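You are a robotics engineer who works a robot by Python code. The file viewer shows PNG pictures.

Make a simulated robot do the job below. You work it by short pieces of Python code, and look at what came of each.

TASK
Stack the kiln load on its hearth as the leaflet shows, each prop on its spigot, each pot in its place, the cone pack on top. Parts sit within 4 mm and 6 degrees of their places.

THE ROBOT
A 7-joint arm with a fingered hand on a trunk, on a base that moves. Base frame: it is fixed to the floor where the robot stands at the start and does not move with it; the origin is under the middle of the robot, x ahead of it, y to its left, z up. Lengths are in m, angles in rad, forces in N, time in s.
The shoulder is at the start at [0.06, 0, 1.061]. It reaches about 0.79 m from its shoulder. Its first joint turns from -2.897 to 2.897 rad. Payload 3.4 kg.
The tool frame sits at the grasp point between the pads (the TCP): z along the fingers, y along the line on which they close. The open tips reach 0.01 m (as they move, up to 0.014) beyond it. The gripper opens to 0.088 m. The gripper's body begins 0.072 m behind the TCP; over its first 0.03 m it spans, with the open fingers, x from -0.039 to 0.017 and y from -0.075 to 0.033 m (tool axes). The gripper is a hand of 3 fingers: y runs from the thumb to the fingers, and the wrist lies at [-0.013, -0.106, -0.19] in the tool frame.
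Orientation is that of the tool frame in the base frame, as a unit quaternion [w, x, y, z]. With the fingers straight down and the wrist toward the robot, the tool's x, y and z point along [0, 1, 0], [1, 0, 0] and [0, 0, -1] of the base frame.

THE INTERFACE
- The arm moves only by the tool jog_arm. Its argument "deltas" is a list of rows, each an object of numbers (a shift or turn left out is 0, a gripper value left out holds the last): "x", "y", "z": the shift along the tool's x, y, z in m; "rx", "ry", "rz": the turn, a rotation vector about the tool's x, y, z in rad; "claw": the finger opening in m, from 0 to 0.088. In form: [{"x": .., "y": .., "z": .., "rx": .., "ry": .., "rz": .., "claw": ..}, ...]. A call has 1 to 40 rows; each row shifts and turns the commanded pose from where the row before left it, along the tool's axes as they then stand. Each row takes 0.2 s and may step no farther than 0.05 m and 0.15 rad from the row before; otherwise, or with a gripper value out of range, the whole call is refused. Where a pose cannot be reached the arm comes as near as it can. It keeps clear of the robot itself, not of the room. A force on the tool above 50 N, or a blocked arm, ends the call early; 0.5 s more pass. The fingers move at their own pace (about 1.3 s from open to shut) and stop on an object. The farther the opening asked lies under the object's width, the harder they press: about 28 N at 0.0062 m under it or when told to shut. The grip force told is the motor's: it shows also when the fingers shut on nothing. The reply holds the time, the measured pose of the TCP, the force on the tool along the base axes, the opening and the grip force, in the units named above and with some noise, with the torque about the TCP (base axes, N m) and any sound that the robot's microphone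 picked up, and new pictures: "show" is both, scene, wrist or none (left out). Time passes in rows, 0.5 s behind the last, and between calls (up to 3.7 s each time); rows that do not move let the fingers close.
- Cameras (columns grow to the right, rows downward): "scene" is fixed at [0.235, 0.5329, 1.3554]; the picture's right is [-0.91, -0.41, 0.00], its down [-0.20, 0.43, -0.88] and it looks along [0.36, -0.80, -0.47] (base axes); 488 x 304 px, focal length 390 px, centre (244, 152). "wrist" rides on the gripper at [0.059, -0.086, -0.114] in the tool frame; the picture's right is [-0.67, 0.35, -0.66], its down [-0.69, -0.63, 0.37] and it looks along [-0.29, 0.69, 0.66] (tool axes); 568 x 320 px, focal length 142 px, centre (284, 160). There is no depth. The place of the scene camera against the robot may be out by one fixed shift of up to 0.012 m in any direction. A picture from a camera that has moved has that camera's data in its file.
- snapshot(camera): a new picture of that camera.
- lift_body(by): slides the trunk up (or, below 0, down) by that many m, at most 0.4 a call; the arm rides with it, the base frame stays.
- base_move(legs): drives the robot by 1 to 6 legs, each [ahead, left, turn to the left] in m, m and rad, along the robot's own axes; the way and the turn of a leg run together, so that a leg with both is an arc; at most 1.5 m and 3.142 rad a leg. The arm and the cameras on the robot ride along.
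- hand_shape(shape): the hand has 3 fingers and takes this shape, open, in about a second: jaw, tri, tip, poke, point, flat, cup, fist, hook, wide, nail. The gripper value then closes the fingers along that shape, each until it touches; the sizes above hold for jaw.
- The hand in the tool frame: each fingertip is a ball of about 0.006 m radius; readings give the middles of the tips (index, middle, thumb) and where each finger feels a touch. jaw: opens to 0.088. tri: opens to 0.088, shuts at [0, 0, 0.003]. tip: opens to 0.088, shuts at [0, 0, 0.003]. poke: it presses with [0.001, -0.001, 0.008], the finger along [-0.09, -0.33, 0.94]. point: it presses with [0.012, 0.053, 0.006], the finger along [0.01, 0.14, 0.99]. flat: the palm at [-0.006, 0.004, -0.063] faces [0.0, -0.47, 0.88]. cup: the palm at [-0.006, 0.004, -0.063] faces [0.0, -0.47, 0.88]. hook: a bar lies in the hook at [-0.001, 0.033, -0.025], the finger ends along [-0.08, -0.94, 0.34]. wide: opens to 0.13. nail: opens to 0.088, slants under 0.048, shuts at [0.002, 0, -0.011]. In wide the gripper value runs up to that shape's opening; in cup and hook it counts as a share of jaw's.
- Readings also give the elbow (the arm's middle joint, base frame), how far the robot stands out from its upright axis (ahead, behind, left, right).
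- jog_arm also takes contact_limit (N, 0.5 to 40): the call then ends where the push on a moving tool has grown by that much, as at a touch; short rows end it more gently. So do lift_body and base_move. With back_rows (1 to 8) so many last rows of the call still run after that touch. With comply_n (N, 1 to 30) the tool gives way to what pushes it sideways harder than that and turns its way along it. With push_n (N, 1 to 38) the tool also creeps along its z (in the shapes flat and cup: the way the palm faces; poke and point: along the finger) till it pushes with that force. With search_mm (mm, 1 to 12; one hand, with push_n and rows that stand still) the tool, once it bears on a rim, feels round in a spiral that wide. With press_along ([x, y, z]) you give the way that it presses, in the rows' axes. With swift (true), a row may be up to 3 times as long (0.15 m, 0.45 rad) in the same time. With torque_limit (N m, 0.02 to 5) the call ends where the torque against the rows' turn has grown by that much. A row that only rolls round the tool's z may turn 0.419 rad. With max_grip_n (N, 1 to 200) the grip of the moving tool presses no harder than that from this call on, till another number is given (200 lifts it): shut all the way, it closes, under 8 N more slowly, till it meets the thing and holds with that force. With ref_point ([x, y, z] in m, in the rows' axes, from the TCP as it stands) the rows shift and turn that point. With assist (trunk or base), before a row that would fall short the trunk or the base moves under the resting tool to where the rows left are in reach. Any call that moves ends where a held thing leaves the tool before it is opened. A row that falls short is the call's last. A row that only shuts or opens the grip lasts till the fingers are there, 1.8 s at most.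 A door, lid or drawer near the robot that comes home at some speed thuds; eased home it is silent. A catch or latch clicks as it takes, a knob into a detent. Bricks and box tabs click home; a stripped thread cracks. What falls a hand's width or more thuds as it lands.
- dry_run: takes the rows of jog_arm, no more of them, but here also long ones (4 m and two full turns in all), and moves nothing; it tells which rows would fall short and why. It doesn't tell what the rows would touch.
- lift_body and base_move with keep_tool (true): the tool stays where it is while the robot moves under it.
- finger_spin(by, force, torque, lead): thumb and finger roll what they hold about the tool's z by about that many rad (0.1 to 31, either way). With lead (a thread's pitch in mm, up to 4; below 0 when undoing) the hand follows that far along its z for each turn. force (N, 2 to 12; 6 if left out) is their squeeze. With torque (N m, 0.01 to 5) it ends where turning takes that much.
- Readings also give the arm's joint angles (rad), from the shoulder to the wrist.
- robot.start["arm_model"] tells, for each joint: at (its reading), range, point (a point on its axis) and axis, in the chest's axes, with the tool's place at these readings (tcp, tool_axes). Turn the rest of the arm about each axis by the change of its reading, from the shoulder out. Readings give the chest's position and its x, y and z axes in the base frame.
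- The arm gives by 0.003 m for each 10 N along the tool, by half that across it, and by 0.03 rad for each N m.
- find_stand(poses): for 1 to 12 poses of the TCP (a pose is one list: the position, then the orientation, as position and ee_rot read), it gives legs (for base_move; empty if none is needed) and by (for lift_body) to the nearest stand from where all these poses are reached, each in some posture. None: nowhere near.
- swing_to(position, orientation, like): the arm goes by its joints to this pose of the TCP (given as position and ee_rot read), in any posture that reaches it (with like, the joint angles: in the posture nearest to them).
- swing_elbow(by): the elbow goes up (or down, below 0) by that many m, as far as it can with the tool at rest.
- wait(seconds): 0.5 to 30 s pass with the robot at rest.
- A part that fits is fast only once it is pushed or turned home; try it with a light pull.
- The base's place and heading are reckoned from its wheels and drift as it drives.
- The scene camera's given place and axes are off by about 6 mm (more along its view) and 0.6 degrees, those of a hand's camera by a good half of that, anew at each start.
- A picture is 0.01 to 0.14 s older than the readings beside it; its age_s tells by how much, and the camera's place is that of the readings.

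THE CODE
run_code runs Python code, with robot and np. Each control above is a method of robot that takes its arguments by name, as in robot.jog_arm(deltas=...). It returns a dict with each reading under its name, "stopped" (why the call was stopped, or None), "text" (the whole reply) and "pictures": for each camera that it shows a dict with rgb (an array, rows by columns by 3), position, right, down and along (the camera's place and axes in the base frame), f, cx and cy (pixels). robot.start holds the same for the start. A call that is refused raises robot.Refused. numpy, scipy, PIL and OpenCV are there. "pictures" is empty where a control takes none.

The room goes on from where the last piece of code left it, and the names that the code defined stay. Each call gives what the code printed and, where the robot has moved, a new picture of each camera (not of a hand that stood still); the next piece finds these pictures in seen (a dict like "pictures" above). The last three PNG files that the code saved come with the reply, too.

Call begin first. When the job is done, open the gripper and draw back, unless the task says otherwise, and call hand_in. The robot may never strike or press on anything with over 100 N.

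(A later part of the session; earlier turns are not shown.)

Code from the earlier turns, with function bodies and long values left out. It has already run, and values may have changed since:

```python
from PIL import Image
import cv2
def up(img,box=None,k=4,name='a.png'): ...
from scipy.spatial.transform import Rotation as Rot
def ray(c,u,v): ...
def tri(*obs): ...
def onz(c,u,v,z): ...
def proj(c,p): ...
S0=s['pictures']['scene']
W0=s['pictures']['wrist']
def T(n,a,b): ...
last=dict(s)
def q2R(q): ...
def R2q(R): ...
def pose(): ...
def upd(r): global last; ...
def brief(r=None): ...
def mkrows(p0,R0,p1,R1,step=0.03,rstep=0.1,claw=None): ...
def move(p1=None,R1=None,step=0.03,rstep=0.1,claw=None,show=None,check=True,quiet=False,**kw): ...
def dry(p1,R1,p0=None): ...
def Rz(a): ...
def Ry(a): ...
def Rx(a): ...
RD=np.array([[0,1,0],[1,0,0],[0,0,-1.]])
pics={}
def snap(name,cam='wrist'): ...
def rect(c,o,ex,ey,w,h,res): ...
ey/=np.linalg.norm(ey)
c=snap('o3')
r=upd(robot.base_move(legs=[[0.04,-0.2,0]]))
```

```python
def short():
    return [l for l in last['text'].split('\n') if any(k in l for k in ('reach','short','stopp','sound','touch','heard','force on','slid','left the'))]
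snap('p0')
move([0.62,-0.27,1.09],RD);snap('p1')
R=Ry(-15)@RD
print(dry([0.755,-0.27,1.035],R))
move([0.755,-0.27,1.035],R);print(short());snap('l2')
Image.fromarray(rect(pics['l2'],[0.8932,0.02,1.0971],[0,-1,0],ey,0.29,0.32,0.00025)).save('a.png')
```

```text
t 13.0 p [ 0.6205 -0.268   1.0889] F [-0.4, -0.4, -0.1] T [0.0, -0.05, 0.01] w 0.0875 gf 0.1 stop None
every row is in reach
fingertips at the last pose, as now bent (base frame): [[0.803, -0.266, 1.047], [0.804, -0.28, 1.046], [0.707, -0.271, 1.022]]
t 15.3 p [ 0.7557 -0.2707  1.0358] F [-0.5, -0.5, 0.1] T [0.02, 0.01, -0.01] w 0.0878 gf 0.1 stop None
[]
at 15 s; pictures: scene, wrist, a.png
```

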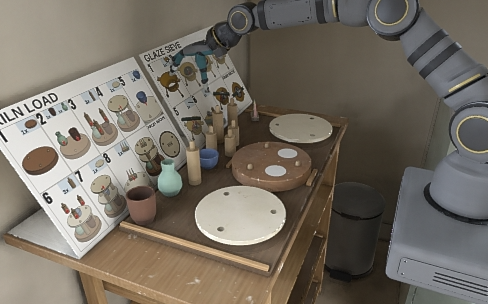

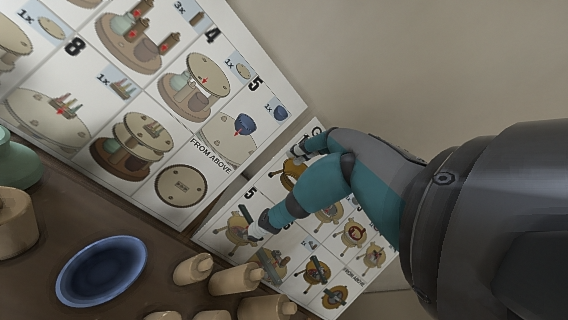

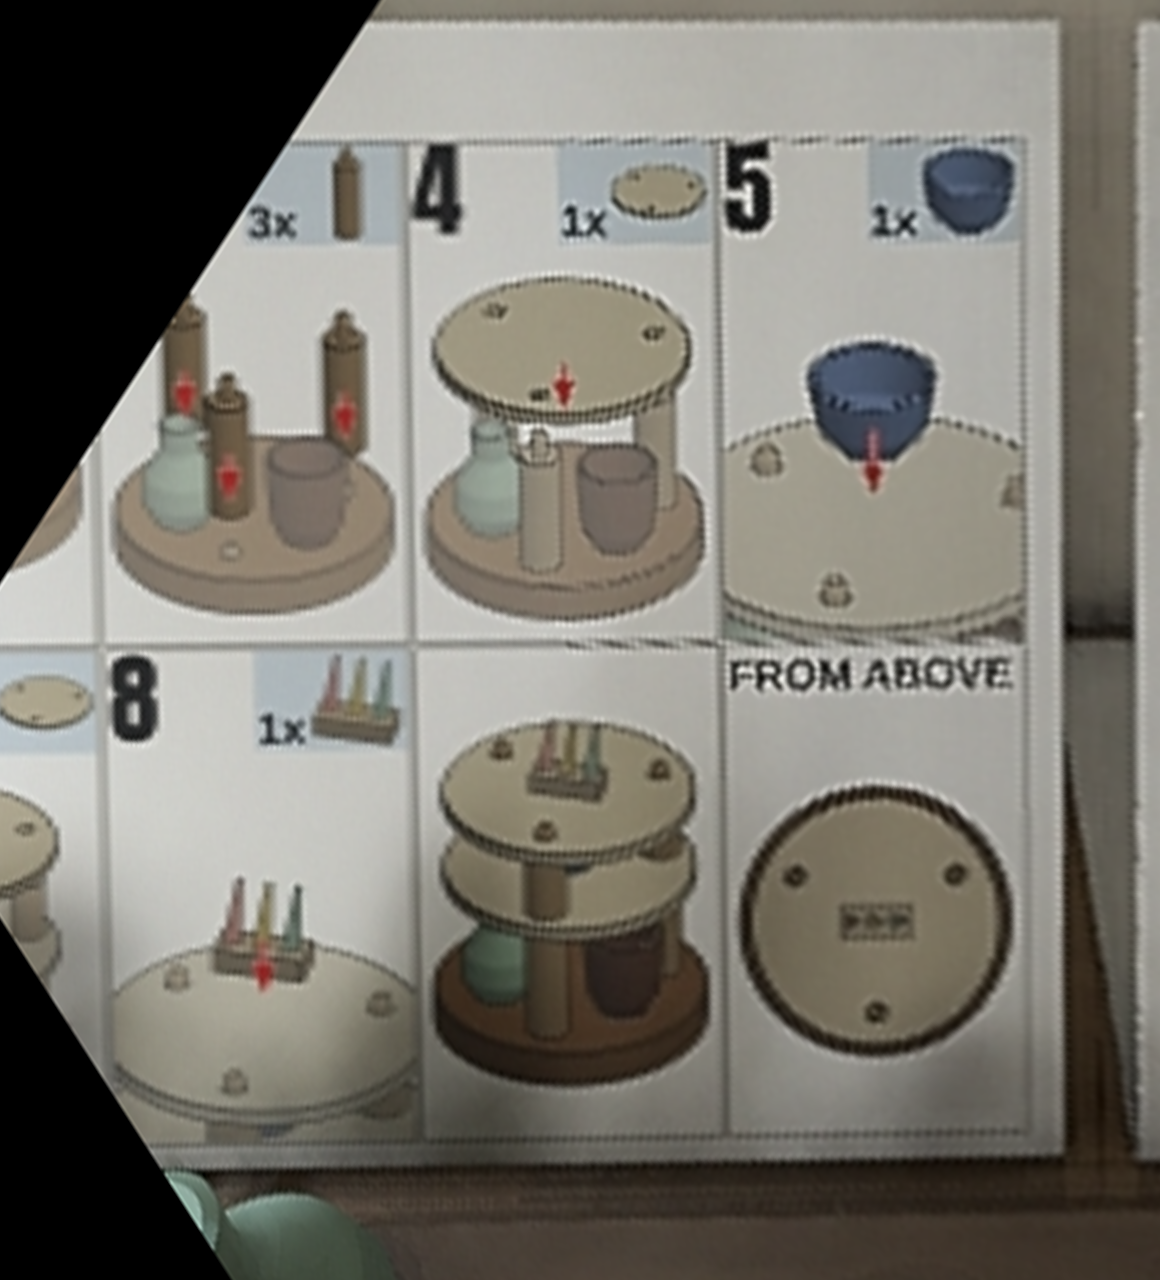

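```python
def view(name,p,R,**kw):
    move(p,R,quiet=True,**kw);upd(robot.wait(seconds=0.5));sh=short()
    c=snap(name);print(name,np.array(last['position']),last['joint angles'],sh)
    return c
view('v1',[0.70,-0.40,1.04],RD)
view('v2',[0.68,-0.52,1.02],Rz(-25)@RD)
view('v3',[0.60,-0.50,1.00],Rz(-35)@RD)
view('v4',[0.56,-0.38,0.99],RD)
view('v5',[0.50,-0.36,0.97],Rz(-40)@RD)
view('v6',[0.58,-0.30,1.0],Rz(30)@RD)
def mont(names,k=1.5,cols=2,fn='a.png'):
    ims=[cv2.resize(np.asarray(pics[n]['rgb']).astype(np.uint8),None,fx=k,fy=k,interpolation=cv2.INTER_CUBIC) for n in names]
    while len(ims)%cols: ims.append(ims[0]*0)
    Image.fromarray(np.vstack([np.hstack(ims[i:i+cols]) for i in range(0,len(ims),cols)])).save(fn)
mont(['v1','v2','v3','v4','v5','v6'])
```

```text
v1 [ 0.7008 -0.4     1.0409] [0.59, 0.983, 0.562, 0.604, -0.255, 1.012, -0.339] []
v2 [ 0.6767 -0.5197  1.0175] [0.588, 1.201, 0.353, 0.225, -0.278, 1.084, -0.084] []
v3 [ 0.6023 -0.4998  1.0008] [0.771, 0.625, 0.33, 1.295, -0.377, 0.623, 0.279] []
v4 [ 0.5617 -0.3815  0.9901] [1.223, 0.463, 0.881, 1.738, -0.112, 0.51, -0.422] []
v5 [ 0.5001 -0.3573  0.9683] [0.661, 0.096, 0.354, 2.124, -0.717, 0.401, 0.974] []
v6 [ 0.5791 -0.3021  1.0004] [1.115, 0.574, 0.948, 1.6, 0.037, 0.742, -0.906] []
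at 31 s; pictures: scene, wrist, a.png
```

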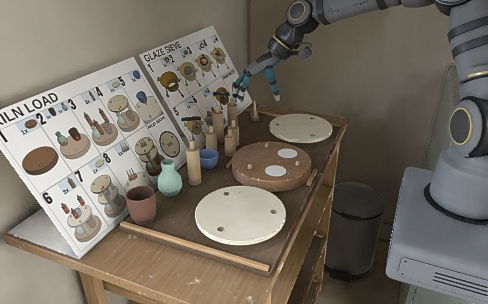

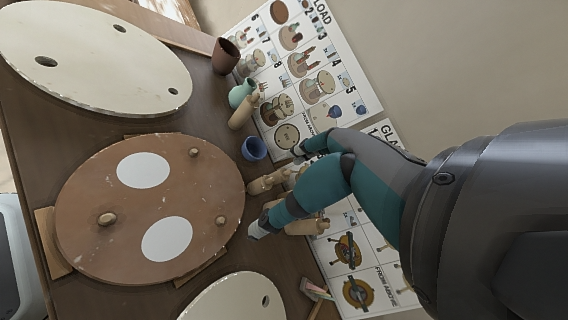

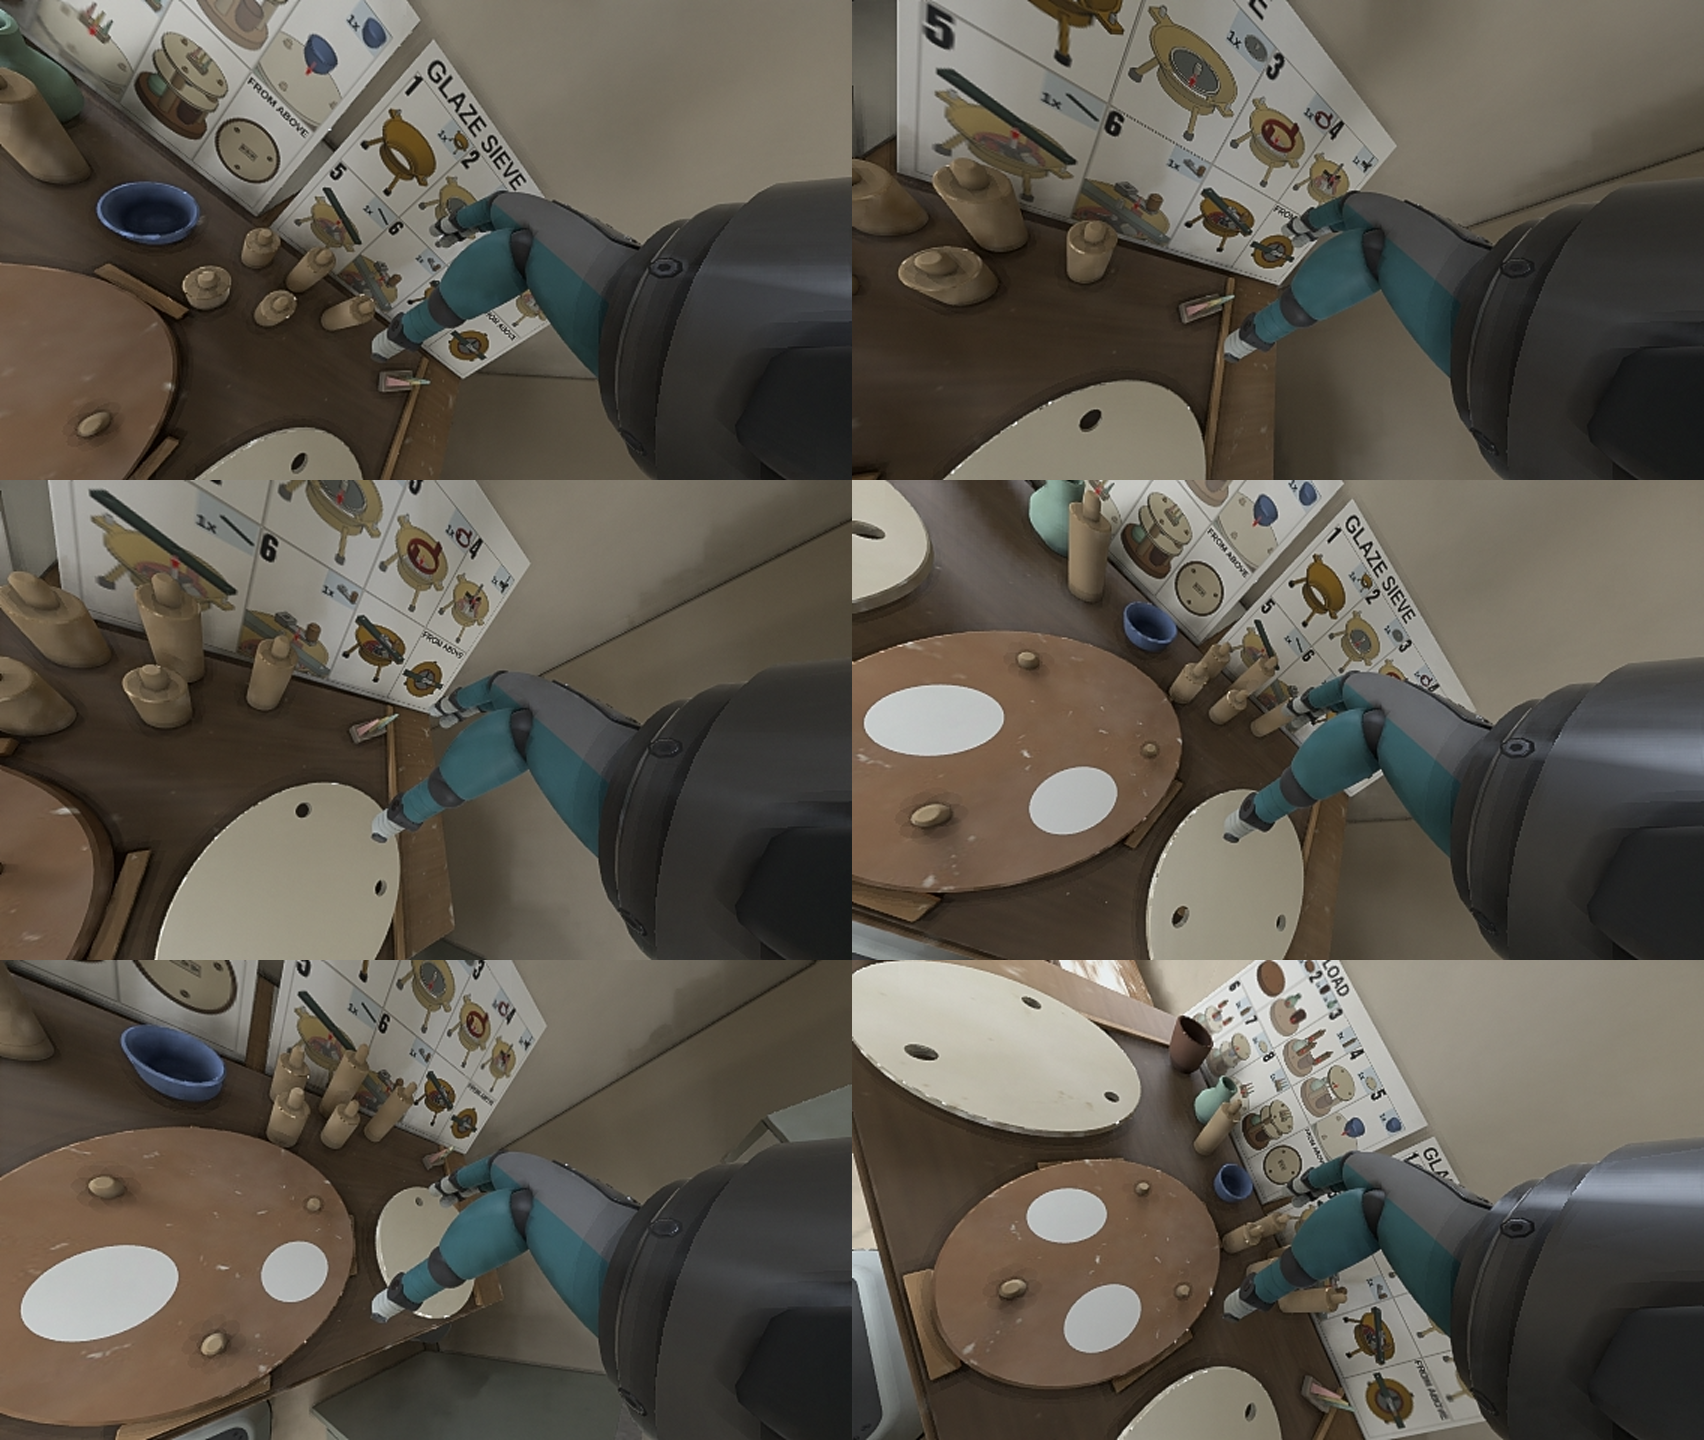

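```python
view('v7',[0.55,-0.28,1.0],Rz(60)@RD)
view('v8',[0.52,-0.27,0.99],Rz(15)@Ry(15)@RD)
view('v9',[0.50,-0.33,0.99],Rz(-15)@Ry(15)@RD)
view('v10',[0.46,-0.36,0.99],Rz(-70)@RD)
view('v11',[0.48,-0.36,0.97],Rz(-20)@Ry(-15)@RD)
view('v12',[0.50,-0.30,0.98],Rx(20)@RD)
mont(['v7','v8','v9','v10','v11','v12'])
```

```text
v7 [ 0.551  -0.2798  1.0006] [1.159, 0.726, 1.08, 1.508, 0.0, 1.052, -1.321] []
v8 [ 0.5191 -0.2691  0.9901] [0.967, 0.305, 0.813, 1.81, -0.068, 0.775, -0.435] []
v9 [ 0.5001 -0.3293  0.9917] [0.935, 0.204, 0.634, 1.874, -0.143, 0.723, 0.014] []
v10 [ 0.4602 -0.3609  0.9894] [0.726, 0.031, 0.518, 2.128, -0.829, 0.792, 1.55] []
v11 [ 0.4787 -0.36    0.9675] [1.831, -0.176, 1.307, 2.414, -1.042, -0.286, 1.054] []
v12 [ 0.5    -0.3007  0.9811] [1.456, 0.279, 0.99, 2.046, -2.503, -0.599, 2.243] []
at 48 s; pictures: scene, wrist, a.png
```

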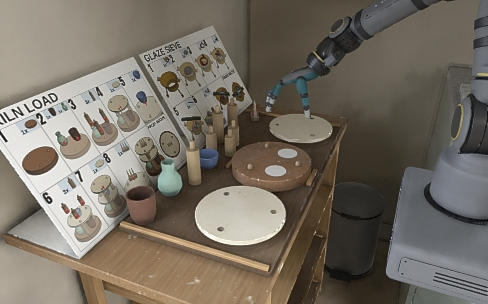

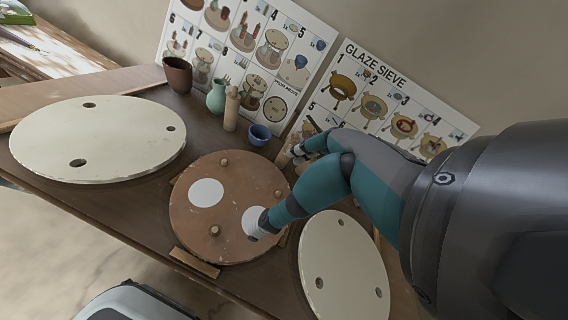

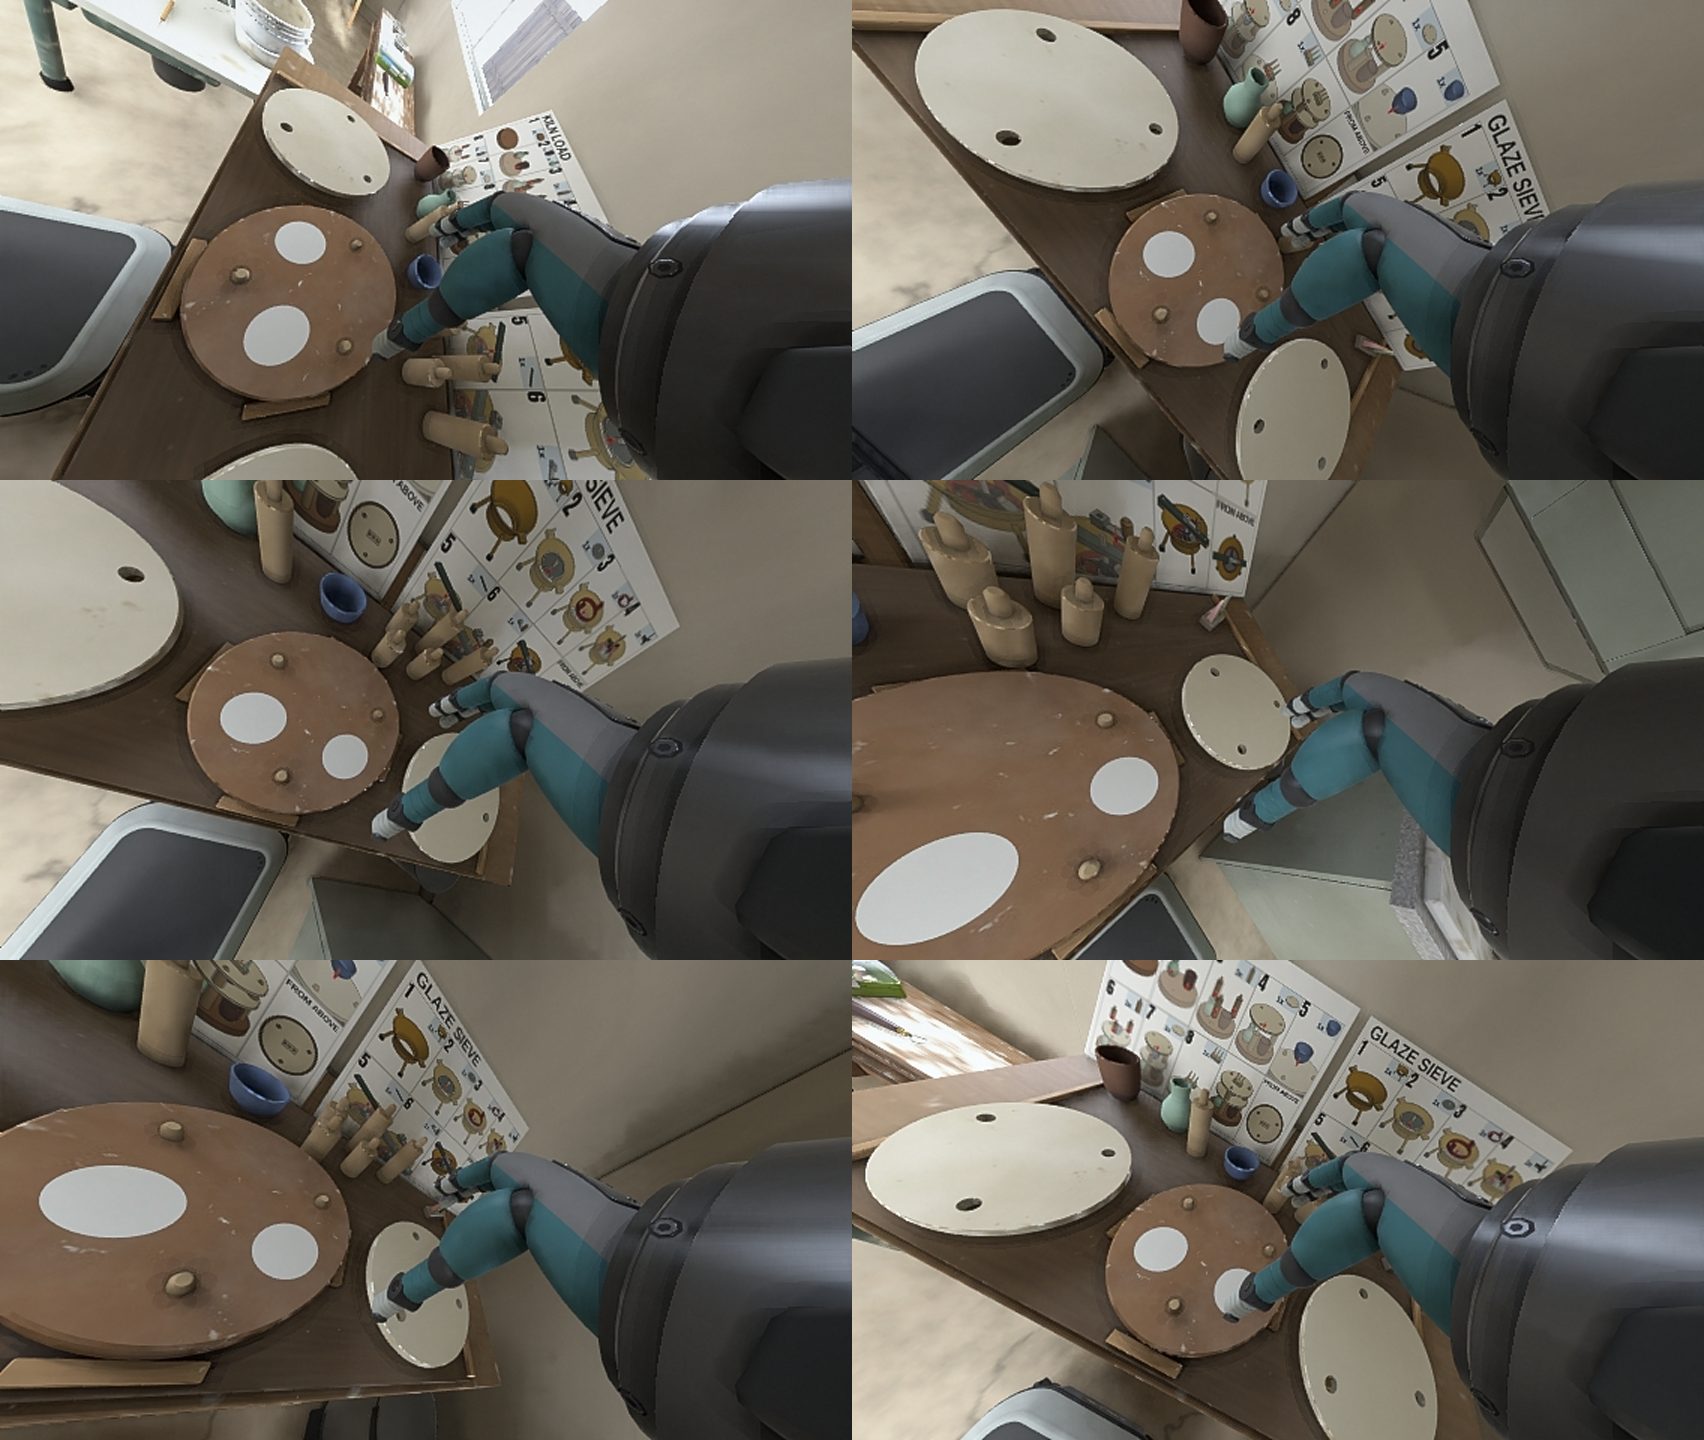

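```python
from scipy.optimize import least_squares
from scipy import ndimage as ndi
def blob(c,uv,chan=2,K=4,inv=False):
    im=np.asarray(c['rgb']).astype(np.float32)[...,chan]
    big=cv2.resize(im,None,fx=K,fy=K,interpolation=cv2.INTER_LINEAR)
    u,v=int(uv[0]*K),int(uv[1]*K)
    val=np.median(big[v-K:v+K,u-K:u+K])
    th=val-45
    lab,n=ndi.label(big>th);m=ndi.binary_fill_holes(lab==lab[v,u])
    ring=ndi.binary_dilation(m,iterations=3*K)&~ndi.binary_dilation(m,iterations=2*K)
    th=(val+np.median(big[ring]))/2
    lab,n=ndi.label(big>th);m=ndi.binary_fill_holes(lab==lab[v,u])
    cs,_=cv2.findContours(m.astype(np.uint8),cv2.RETR_EXTERNAL,cv2.CHAIN_APPROX_NONE)
    return (max(cs,key=len)[:,0,:]+0.5)/K
D0=[np.array([0.4901,-0.2152,0.878]),np.array([0.4915,-0.3077,0.878])]
obs=[]
for n in ['p0','p1','v4','v5','v6','v7','v8','v9','v10','v11','v12']:
    for i in (0,1):
        if (n,i) in [('v8',1),('v12',1)]: continue
        uv=proj(pics[n],D0[i])
        if not(15<uv[0]<550 and 10<uv[1]<310): continue
        ct=blob(pics[n],uv)
        if ct[:,0].min()<1 or ct[:,1].max()>319: continue
        obs.append((n,i,ct[np.linspace(0,len(ct)-1,40).astype(int)]));print(n,i,uv,ct.mean(0),len(ct))
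def corr(c,x):
    Rc=np.stack([c['right'],c['down'],c['along']],1)
    U,_,Vt=np.linalg.svd(Rc);Rc=U@Vt
    R2=Rc@Rot.from_rotvec(x[3:6]).as_matrix()
    d=dict(c);d['position']=np.array(c['position'])+Rc@x[:3];d['right'],d['down'],d['along']=R2.T
    d['f']=c['f']*(1+x[6]);return d
def onzs(c,uv,z):
    uv=np.asarray(uv,float)
    d=np.array(c['along'])+((uv[:,:1]-c['cx'])/c['f'])*np.array(c['right'])+((uv[:,1:]-c['cy'])/c['f'])*np.array(c['down'])
    o=np.array(c['position']);return o+d*((z-o[2])/d[:,2:])
def res(x,fixf=True):
    out=[]
    for n,i,ct in obs:
        P=onzs(corr(pics[n],x),ct,x[11]);out.append(np.linalg.norm(P[:,:2]-x[7+2*i:9+2*i],axis=1)-x[12])
    return np.concatenate(out+[[x[6]*(100 if fixf else 0.001)]])*1000
x0=np.r_[np.zeros(7),D0[0][:2],D0[1][:2],0.878,0.024]
for ff in (True,False):
    f=least_squares(res,x0,args=(ff,),loss='soft_l1',f_scale=0.5,x_scale=0.01);print(f.x,np.std(f.fun))
    if ff: CAL=f.x[:7].copy()
for n,i,ct in obs:
    P=onzs(corr(pics[n],CAL),ct,f.x[11])[:,:2]
    A=np.c_[2*P,np.ones(len(P))];so=np.linalg.lstsq(A,(P**2).sum(1),rcond=None)[0];print(n,i,so[:2],np.sqrt(so[2]+so[:2]@so[:2]).round(4))
```

```text
p0 0 [152.7303 173.6271] [153.2661 172.2218] 333
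p0 1 [194.1276 201.808 ] [193.6709 199.9563] 283
p1 0 [110.7557 274.5798] [112.5578 269.8746] 577
p1 1 [174.9001 301.416 ] [174.7538 296.5383] 464
v4 0 [ 48.2662 161.0714] [ 54.4453 160.1318] 846
v4 1 [145.8342 217.3154] [147.3431 213.7338] 595
v5 0 [ 68.7339 228.6291] [ 66.211  222.3709] 977
v5 1 [200.4999 211.951 ] [196.2708 207.856 ] 487
v6 0 [139.5401 169.4853] [142.831  170.4242] 523
v6 1 [164.7425 241.2899] [167.0352 238.9503] 551
v7 0 [200.5463 159.6809] [200.2384 161.7285] 355
v7 1 [184.664  222.7952] [184.3999 223.4992] 481
v8 0 [210.0553 171.2879] [211.1331 169.588 ] 372
v9 0 [168.0158 161.5764] [168.7703 158.7586] 449
v9 1 [231.2955 187.8176] [230.0102 184.5494] 344
v10 0 [ 65.2581 277.6671] [ 56.7158 272.5354] 1032
v10 1 [187.3711 206.8868] [181.4151 204.2115] 480
v11 0 [ 83.7048 159.7852] [ 75.1112 161.0796] 887
v11 1 [196.284 194.027] [189.9467 194.3081] 467
v12 0 [204.4031 191.982 ] [205.7807 192.9184] 374
[-0.0015  0.003   0.0027  0.0005 -0.0001 -0.002   0.      0.4951 -0.2155  0.4967 -0.3083  0.8649  0.0248] 0.6487442230826234
[-0.001   0.0028  0.0021 -0.0006 -0.0053 -0.0028  0.0113  0.4951 -0.2154  0.4969 -0.3082  0.8649  0.0248] 0.6334628370374339
p0 0 [ 0.4956 -0.2147] 0.0248
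p0 1 [ 0.4971 -0.3076] 0.0248
p1 0 [ 0.4948 -0.216 ] 0.0248
p1 1 [ 0.4961 -0.3091] 0.0249
v4 0 [ 0.4959 -0.2157] 0.0248
v4 1 [ 0.4975 -0.3084] 0.0248
v5 0 [ 0.496  -0.2156] 0.0248
v5 1 [ 0.4973 -0.3085] 0.0248
v6 0 [ 0.4963 -0.2161] 0.0248
v6 1 [ 0.4977 -0.3088] 0.0248
v7 0 [ 0.4949 -0.2151] 0.0249
v7 1 [ 0.4963 -0.3082] 0.0249
v8 0 [ 0.495  -0.2161] 0.025
v9 0 [ 0.4942 -0.215 ] 0.0248
v9 1 [ 0.4957 -0.3077] 0.0248
v10 0 [ 0.4951 -0.2156] 0.0248
v10 1 [ 0.4966 -0.3085] 0.0248
v11 0 [ 0.4944 -0.2144] 0.0248
v11 1 [ 0.4957 -0.3071] 0.0248
v12 0 [ 0.4942 -0.2158] 0.0248
at 48 s; pictures: none, as the robot has not moved
```

```python
def C(n): return corr(pics[n],CAL) if not n.startswith('S') else corr(pics[n],SCAL)
def crop(c,box,k):
    im=np.asarray(c['rgb']).astype(np.uint8)
    M=np.array([[k,0,-box[0]*k+(k-1)/2],[0,k,-box[1]*k+(k-1)/2]],np.float32)
    return cv2.warpAffine(im,M,(int((box[2]-box[0])*k),int((box[3]-box[1])*k)),flags=cv2.INTER_CUBIC)
def gam(im,g=0.7): return (255*(im/255.)**g).astype(np.uint8)
def virt(c,P,span,N=500,upv=(0,0,1)):
    # virtual pinhole camera at the same place, looking at P, with 'span' m across at P
    o=np.array(c['position']);a=np.array(P)-o;dist=np.linalg.norm(a);a/=dist
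    r=np.cross(a,upv)
    if np.linalg.norm(r)<0.15: r=np.cross(a,[1,0,0])
    r/=np.linalg.norm(r);d=np.cross(a,r)
    v=dict(position=o,right=r,down=d,along=a,f=N*dist/span,cx=N/2,cy=N/2)
    u,w=np.meshgrid(np.arange(N)+.5,np.arange(N)+.5)
    Q=o+a+((u-N/2)/v['f'])[...,None]*r+((w-N/2)/v['f'])[...,None]*d
    m=proj(c,Q).astype(np.float32)-0.5
    v['rgb']=cv2.remap(np.asarray(c['rgb']).astype(np.uint8),m[...,0],m[...,1],cv2.INTER_CUBIC);return v
def circ(p,r,n=60,R=None):
    t=np.linspace(0,2*np.pi,n);q=np.c_[r*np.cos(t),r*np.sin(t),0*t]
    if R is not None: q=q@R.T
    return np.array(p)+q
def draw(im,c,curves,col=(255,0,0)):
    for P in curves:
        cv2.polylines(im,[np.round((proj(c,P)-0.5)*16).astype(np.int32)],False,col,1,cv2.LINE_AA,4)
VV={}
def look(names,P,span,curves=(),N=500,cols=3,fn='a.png',g=0.75):
    ims=[]
    for i,n in enumerate(names):
        v=virt(C(n),P,span,N);VV[i]=v;im=np.ascontiguousarray(gam(v['rgb'],g));draw(im,v,curves)
        cv2.putText(im,n,(5,18),0,0.6,(255,255,0),1);ims.append(im)
    VV['N']=N;VV['cols']=cols
    while len(ims)%cols: ims.append(ims[0]*0)
    Image.fromarray(np.vstack([np.hstack(ims[i:i+cols]) for i in range(0,len(ims),cols)])).save(fn)
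def pk(u,v):
    N=VV['N'];i=int(v//N)*VV['cols']+int(u//N);return (VV[i],u%N,v%N)
def TP(*uvs): 
    p,e=tri(*[pk(*a) for a in uvs]);print(p,e);return p
look(['v1','v2','v3','v10','v5','v7'],[0.67,-0.36,0.885],0.2,N=560)
```

```text
at 48 s; pictures: a.png
```

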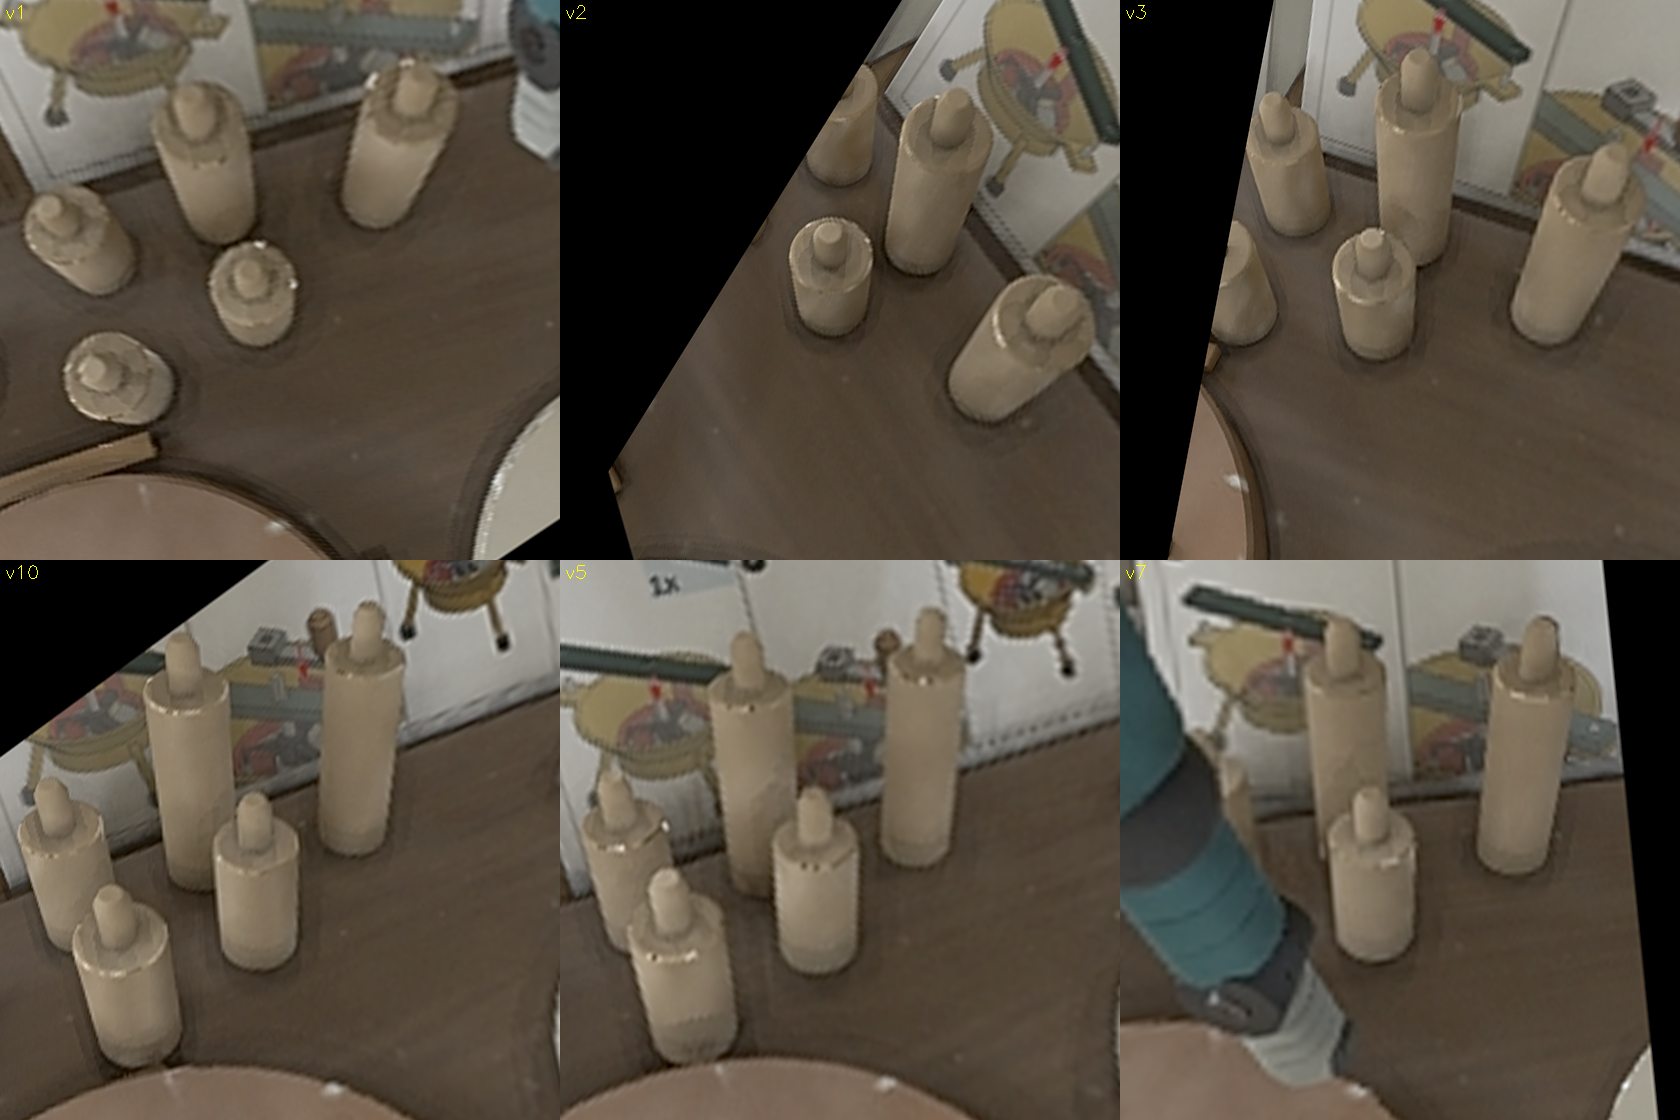

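```python
PR={}
PR['s1']=TP((111,380),(121,932),(677,928))
PR['s2']=TP((254,283),(831,257),(1374,268),(257,843),(816,842),(1372,836))
PR['s3']=TP((69,224),(1284,139),(62,829),(624,824))
PR['t2']=TP((200,126),(946,137),(1419,105),(186,691),(750,687),(1345,674))
PR['t3']=TP((411,103),(1043,320),(1600,197),(365,657),(928,661),(1533,676))
TP((100,370),(112,893),(666,876));TP((249,273),(829,234),(1371,238),(254,798),(814,793))
def prop(p,r=0.0135,zb=0.84,sp=0.018):
    return [circ(p,r),circ([p[0],p[1],zb],r),circ(p+np.array([0,0,sp]),0.003)]
cv=sum([prop(p) for p in PR.values()],[])
look(['v1','v2','v3','v10','v5','v7'],[0.67,-0.36,0.885],0.2,cv,N=560)
```

```text
[ 0.6524 -0.2942  0.8893] [0.0003, 0.0011, 0.001]
[ 0.671  -0.3507  0.887 ] [0.0002, 0.001, 0.0013, 0.0005, 0.0002, 0.0008]
[ 0.7109 -0.2931  0.8861] [0.0006, 0.0012, 0.0002, 0.0007]
[ 0.7173 -0.3478  0.9242] [0.0003, 0.001, 0.0016, 0.0004, 0.0013, 0.0005]
[ 0.7048 -0.4143  0.9248] [0.0003, 0.001, 0.0021, 0.0002, 0.0008, 0.0006]
[ 0.6539 -0.2945  0.9085] [0.0009, 0.0004, 0.0008]
[ 0.6705 -0.3504  0.9087] [0.0009, 0.0013, 0.001, 0.0003, 0.0005]
at 48 s; pictures: a.png
```

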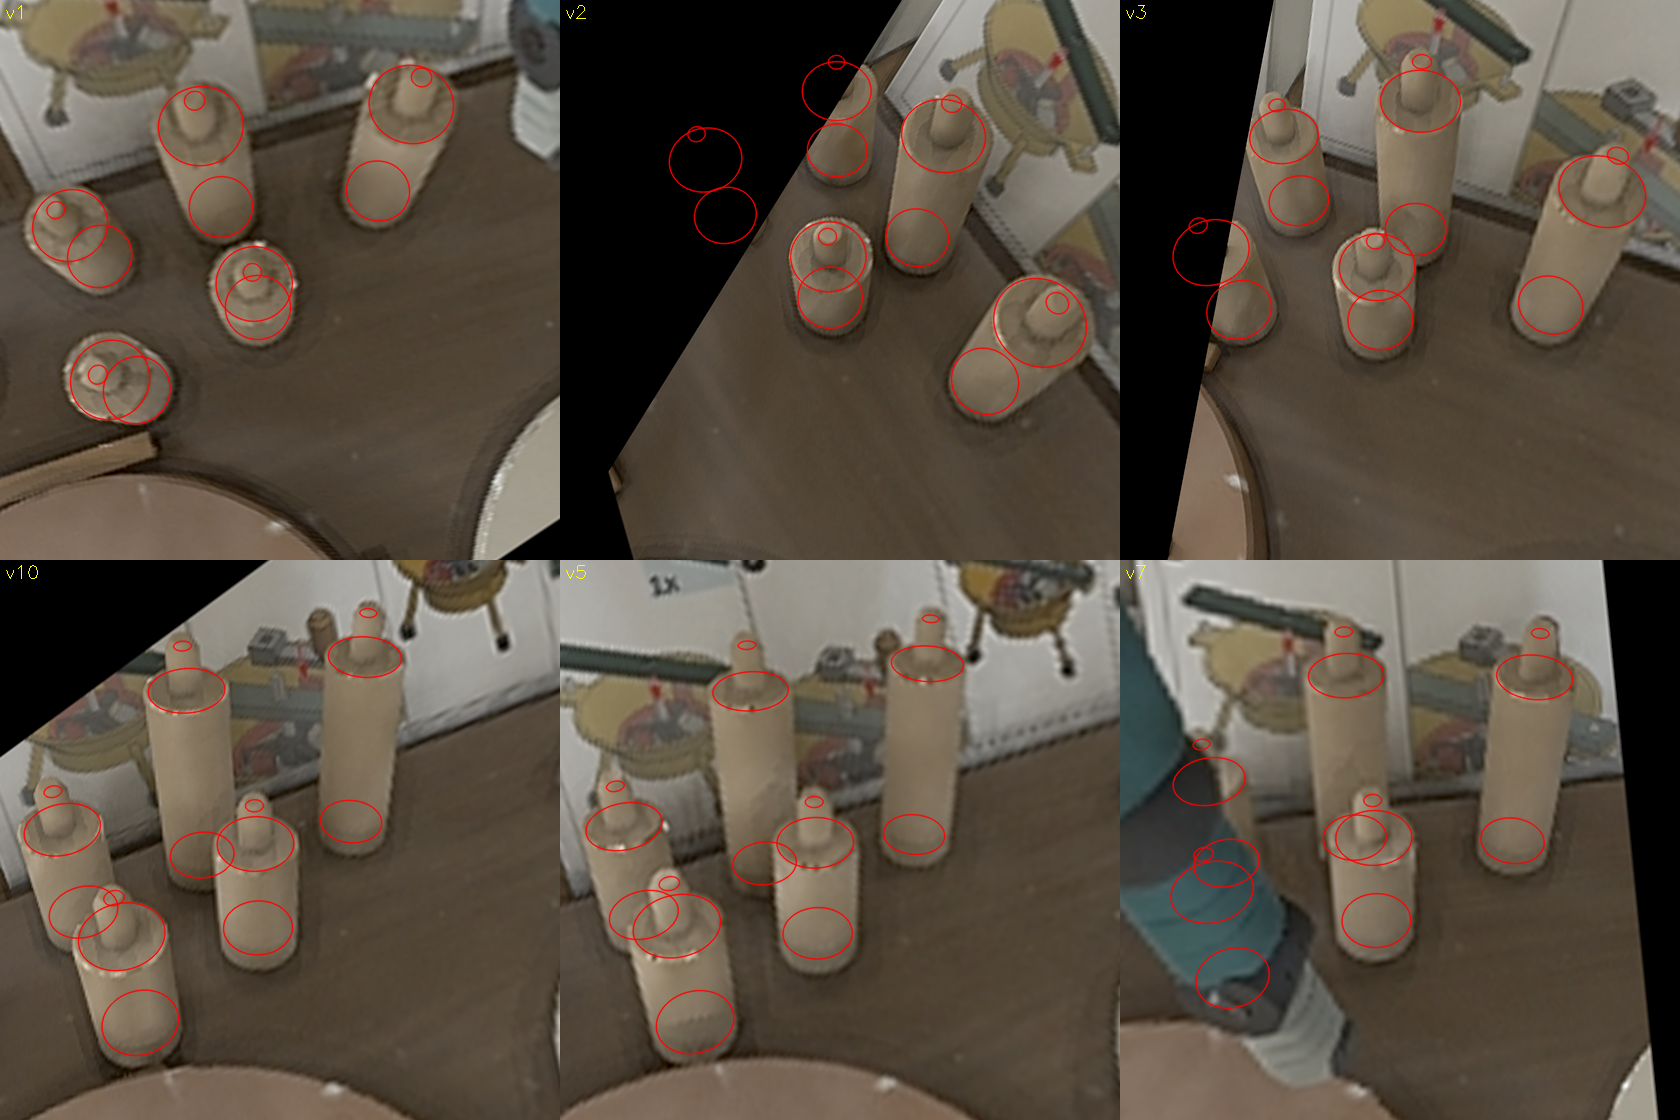

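```python
view('w1',[0.62,-0.24,1.01],RD)
view('w2',[0.68,-0.17,1.02],RD)
view('w3',[0.66,-0.06,1.01],Rz(20)@RD)
view('w4',[0.60,-0.08,0.98],Rz(-15)@RD)
view('w5',[0.66,-0.06,1.01],Rz(55)@RD)
view('w6',[0.55,-0.12,0.98],Rz(10)@RD)
look(['w1','w2','w3','w4','w5','w6'],[0.69,-0.05,0.875],0.26,N=560)
look(['w1','w2','v1','l2','v5','v11'],[0.67,-0.19,0.865],0.2,N=560,fn='b.png')
```

```text
w1 [ 0.6202 -0.2394  1.0107] [0.0, 0.354, -0.159, 1.635, -2.88, -0.532, 2.827] []
w2 [ 0.6798 -0.1702  1.0202] [-0.335, 0.597, -0.457, 1.3, -2.761, -0.661, 2.951] []
w3 [ 0.6608 -0.0603  1.0084] [-0.634, 0.653, -0.67, 1.326, -2.381, -0.721, 2.545] []
w4 [ 0.5989 -0.0798  0.9812] [-1.307, 1.073, -1.527, 1.702, -1.981, -0.836, 3.007] []
w5 [ 0.6615 -0.0589  1.0084] [-0.578, 0.946, -1.007, 1.047, -1.756, -1.285, 1.819] []
w6 [ 0.5481 -0.1202  0.9817] [-1.36, 0.665, -1.497, 2.014, -1.847, -0.712, 2.175] []
at 64 s; pictures: scene, wrist, a.png, b.png
```

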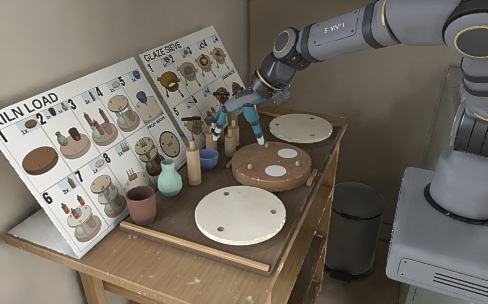

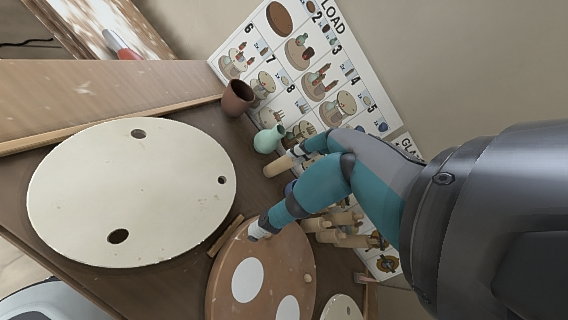

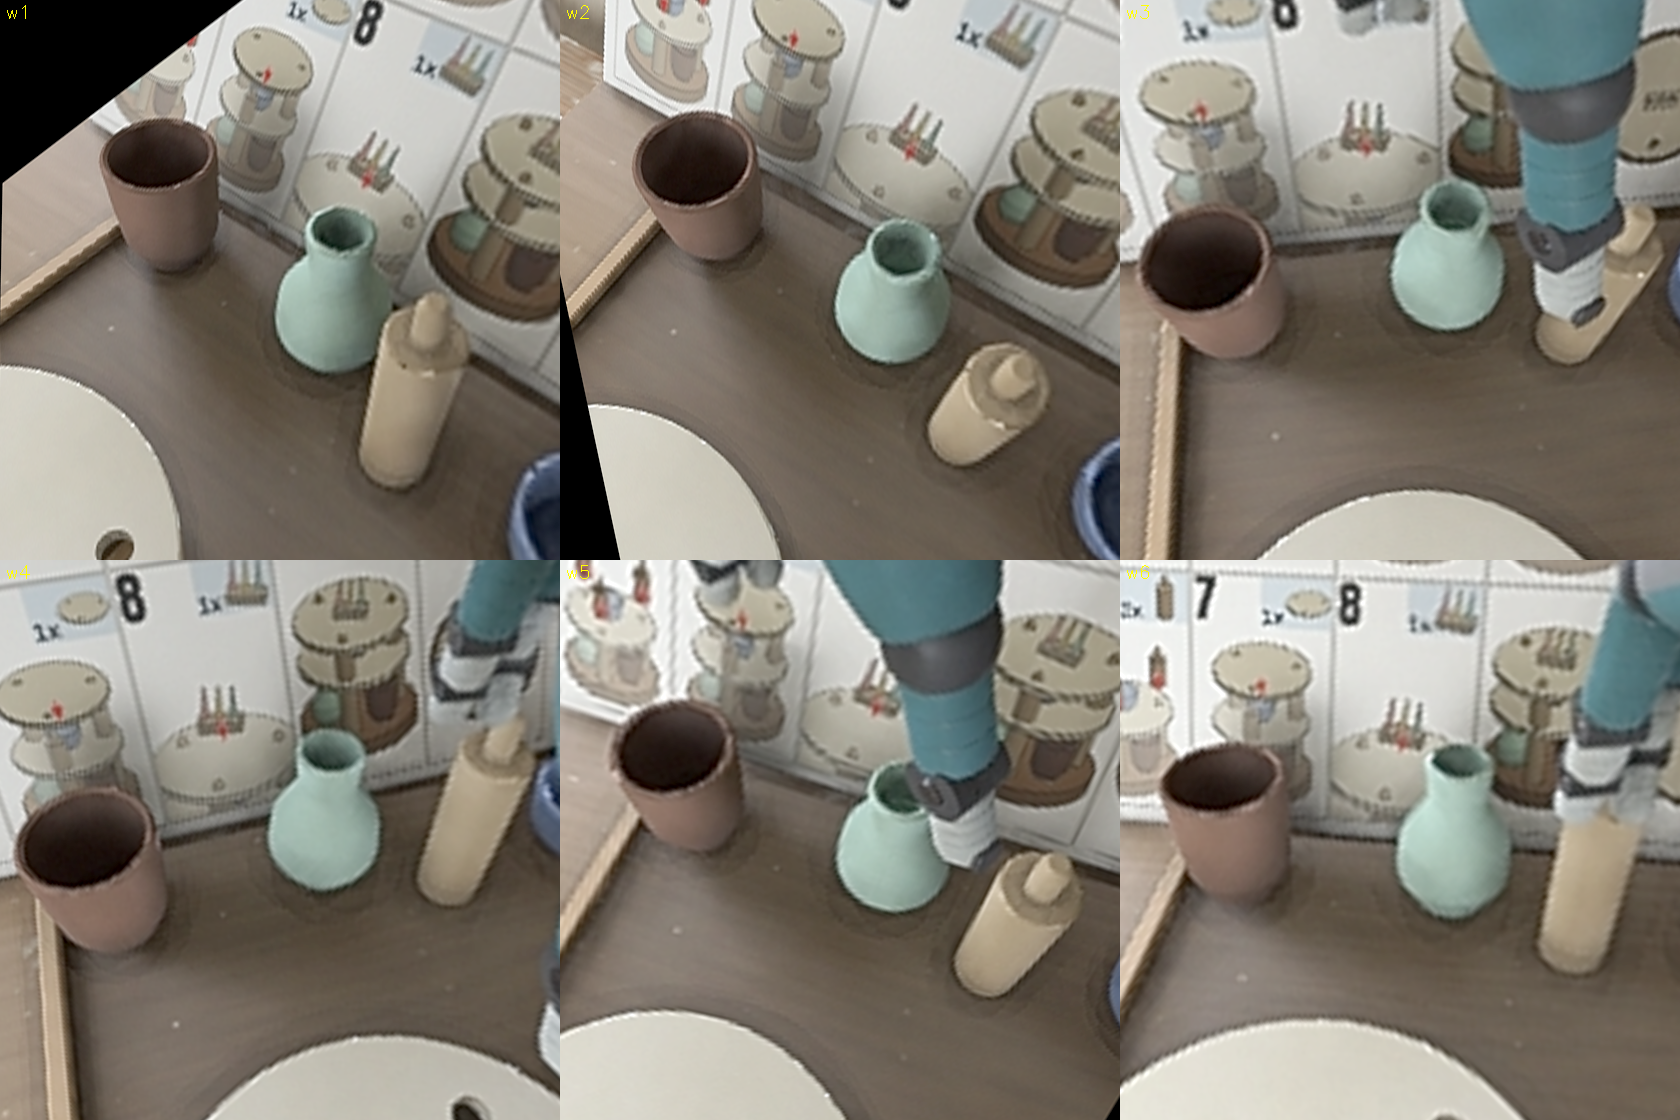

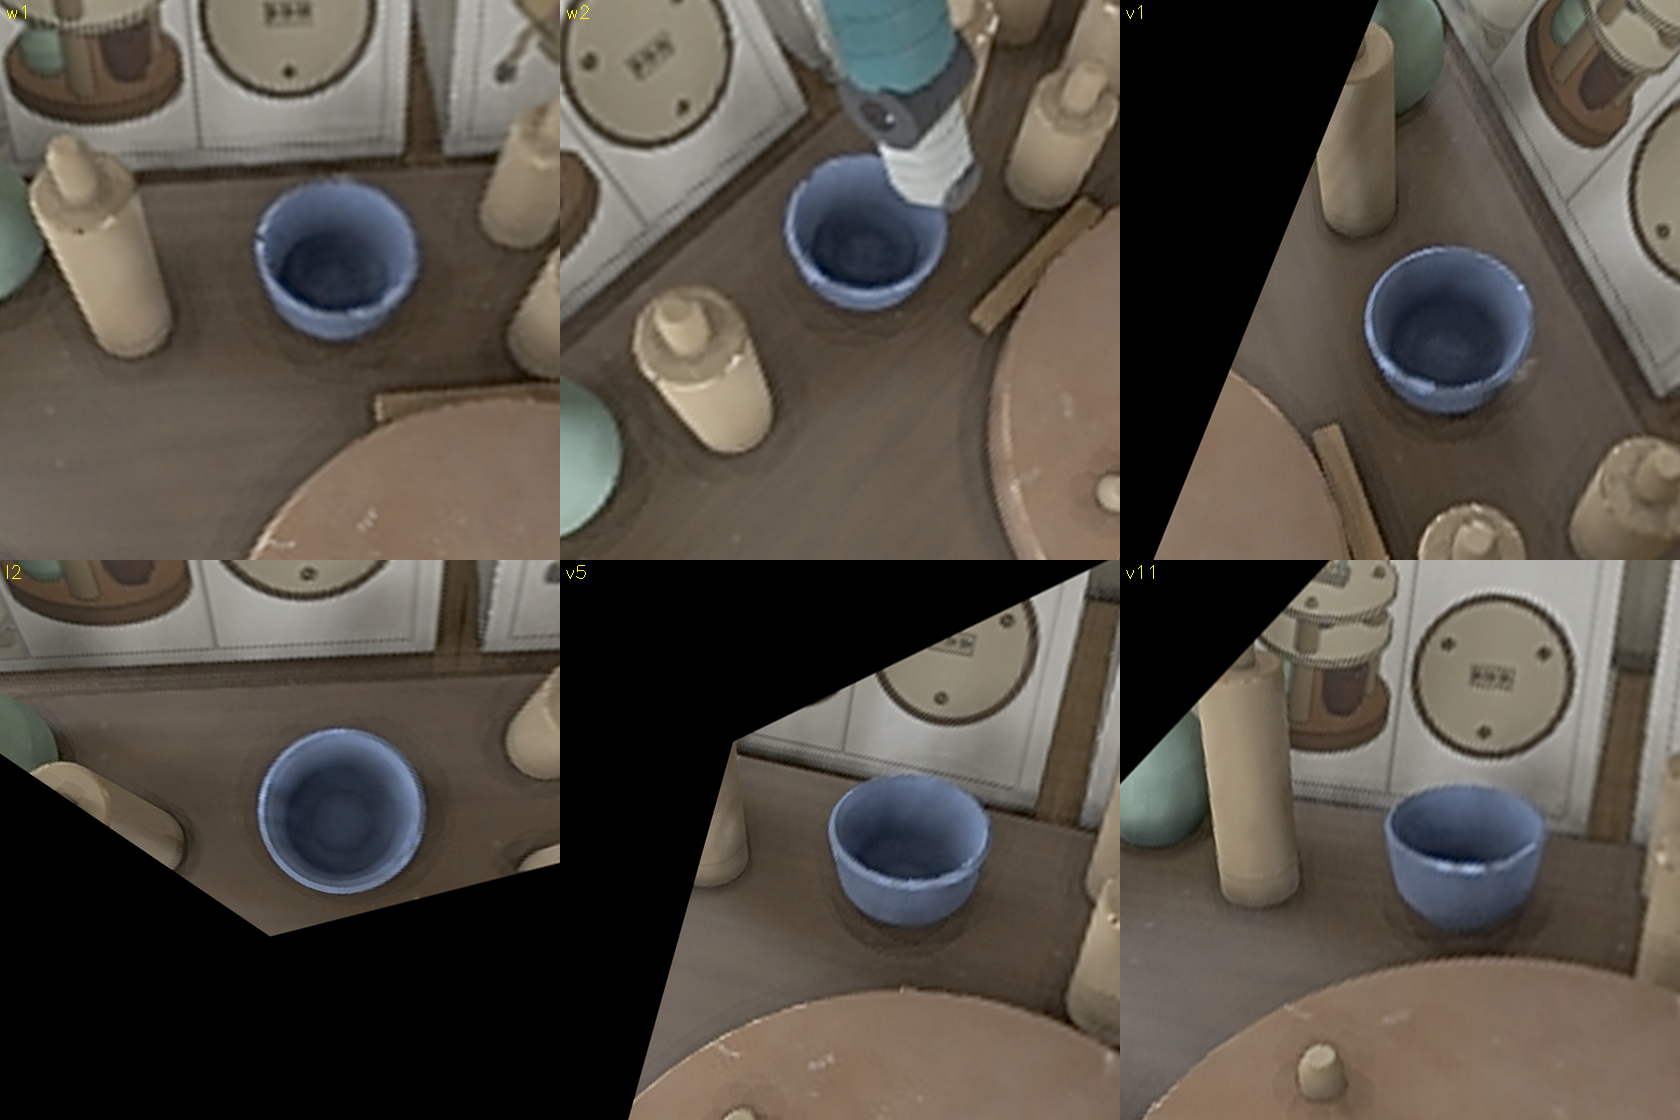

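```python
bowl=TP((337,248),(866,222),(1449,321),(342,811),(910,829),(1465,829))
look(['w1','w2','w3','w4','w5','w6'],[0.69,-0.05,0.875],0.26,N=560)
mug=TP((158,156),(695,160),(1204,260),(86,838),(673,745),(1222,777))
vase=TP((341,232),(904,247),(1456,208),(331,751),(1461,761))
PR['t1']=TP((426,340),(1008,382),(1040,888))
cv=[circ(mug,0.031),circ([*mug[:2],0.835],0.022),circ(vase,0.0155),circ([*vase[:2],0.86],0.028),circ(bowl,0.029)]+prop(PR['t1'],0.015,0.835,0.021)
look(['w1','w2','w3','w4','w5','w6'],[0.69,-0.05,0.875],0.26,cv,N=560)
look(['v4','v5','v6','v7','v9','v11'],[0.523,-0.261,0.865],0.2,N=560,fn='b.png')
```

```text
[ 0.6798 -0.212   0.8677] [0.001, 0.0011, 0.0005, 0.0001, 0.0011, 0.0006]
[0.6946 0.0324 0.9009] [0.0001, 0.0005, 0.0005, 0.0008, 0.0015, 0.0005]
[ 0.6997 -0.0746  0.916 ] [0.0002, 0.0012, 0.0005, 0.0007, 0.001]
[ 0.6708 -0.1326  0.9252] [0.0001, 0.0002, 0.0001]
at 64 s; pictures: a.png, b.png
```

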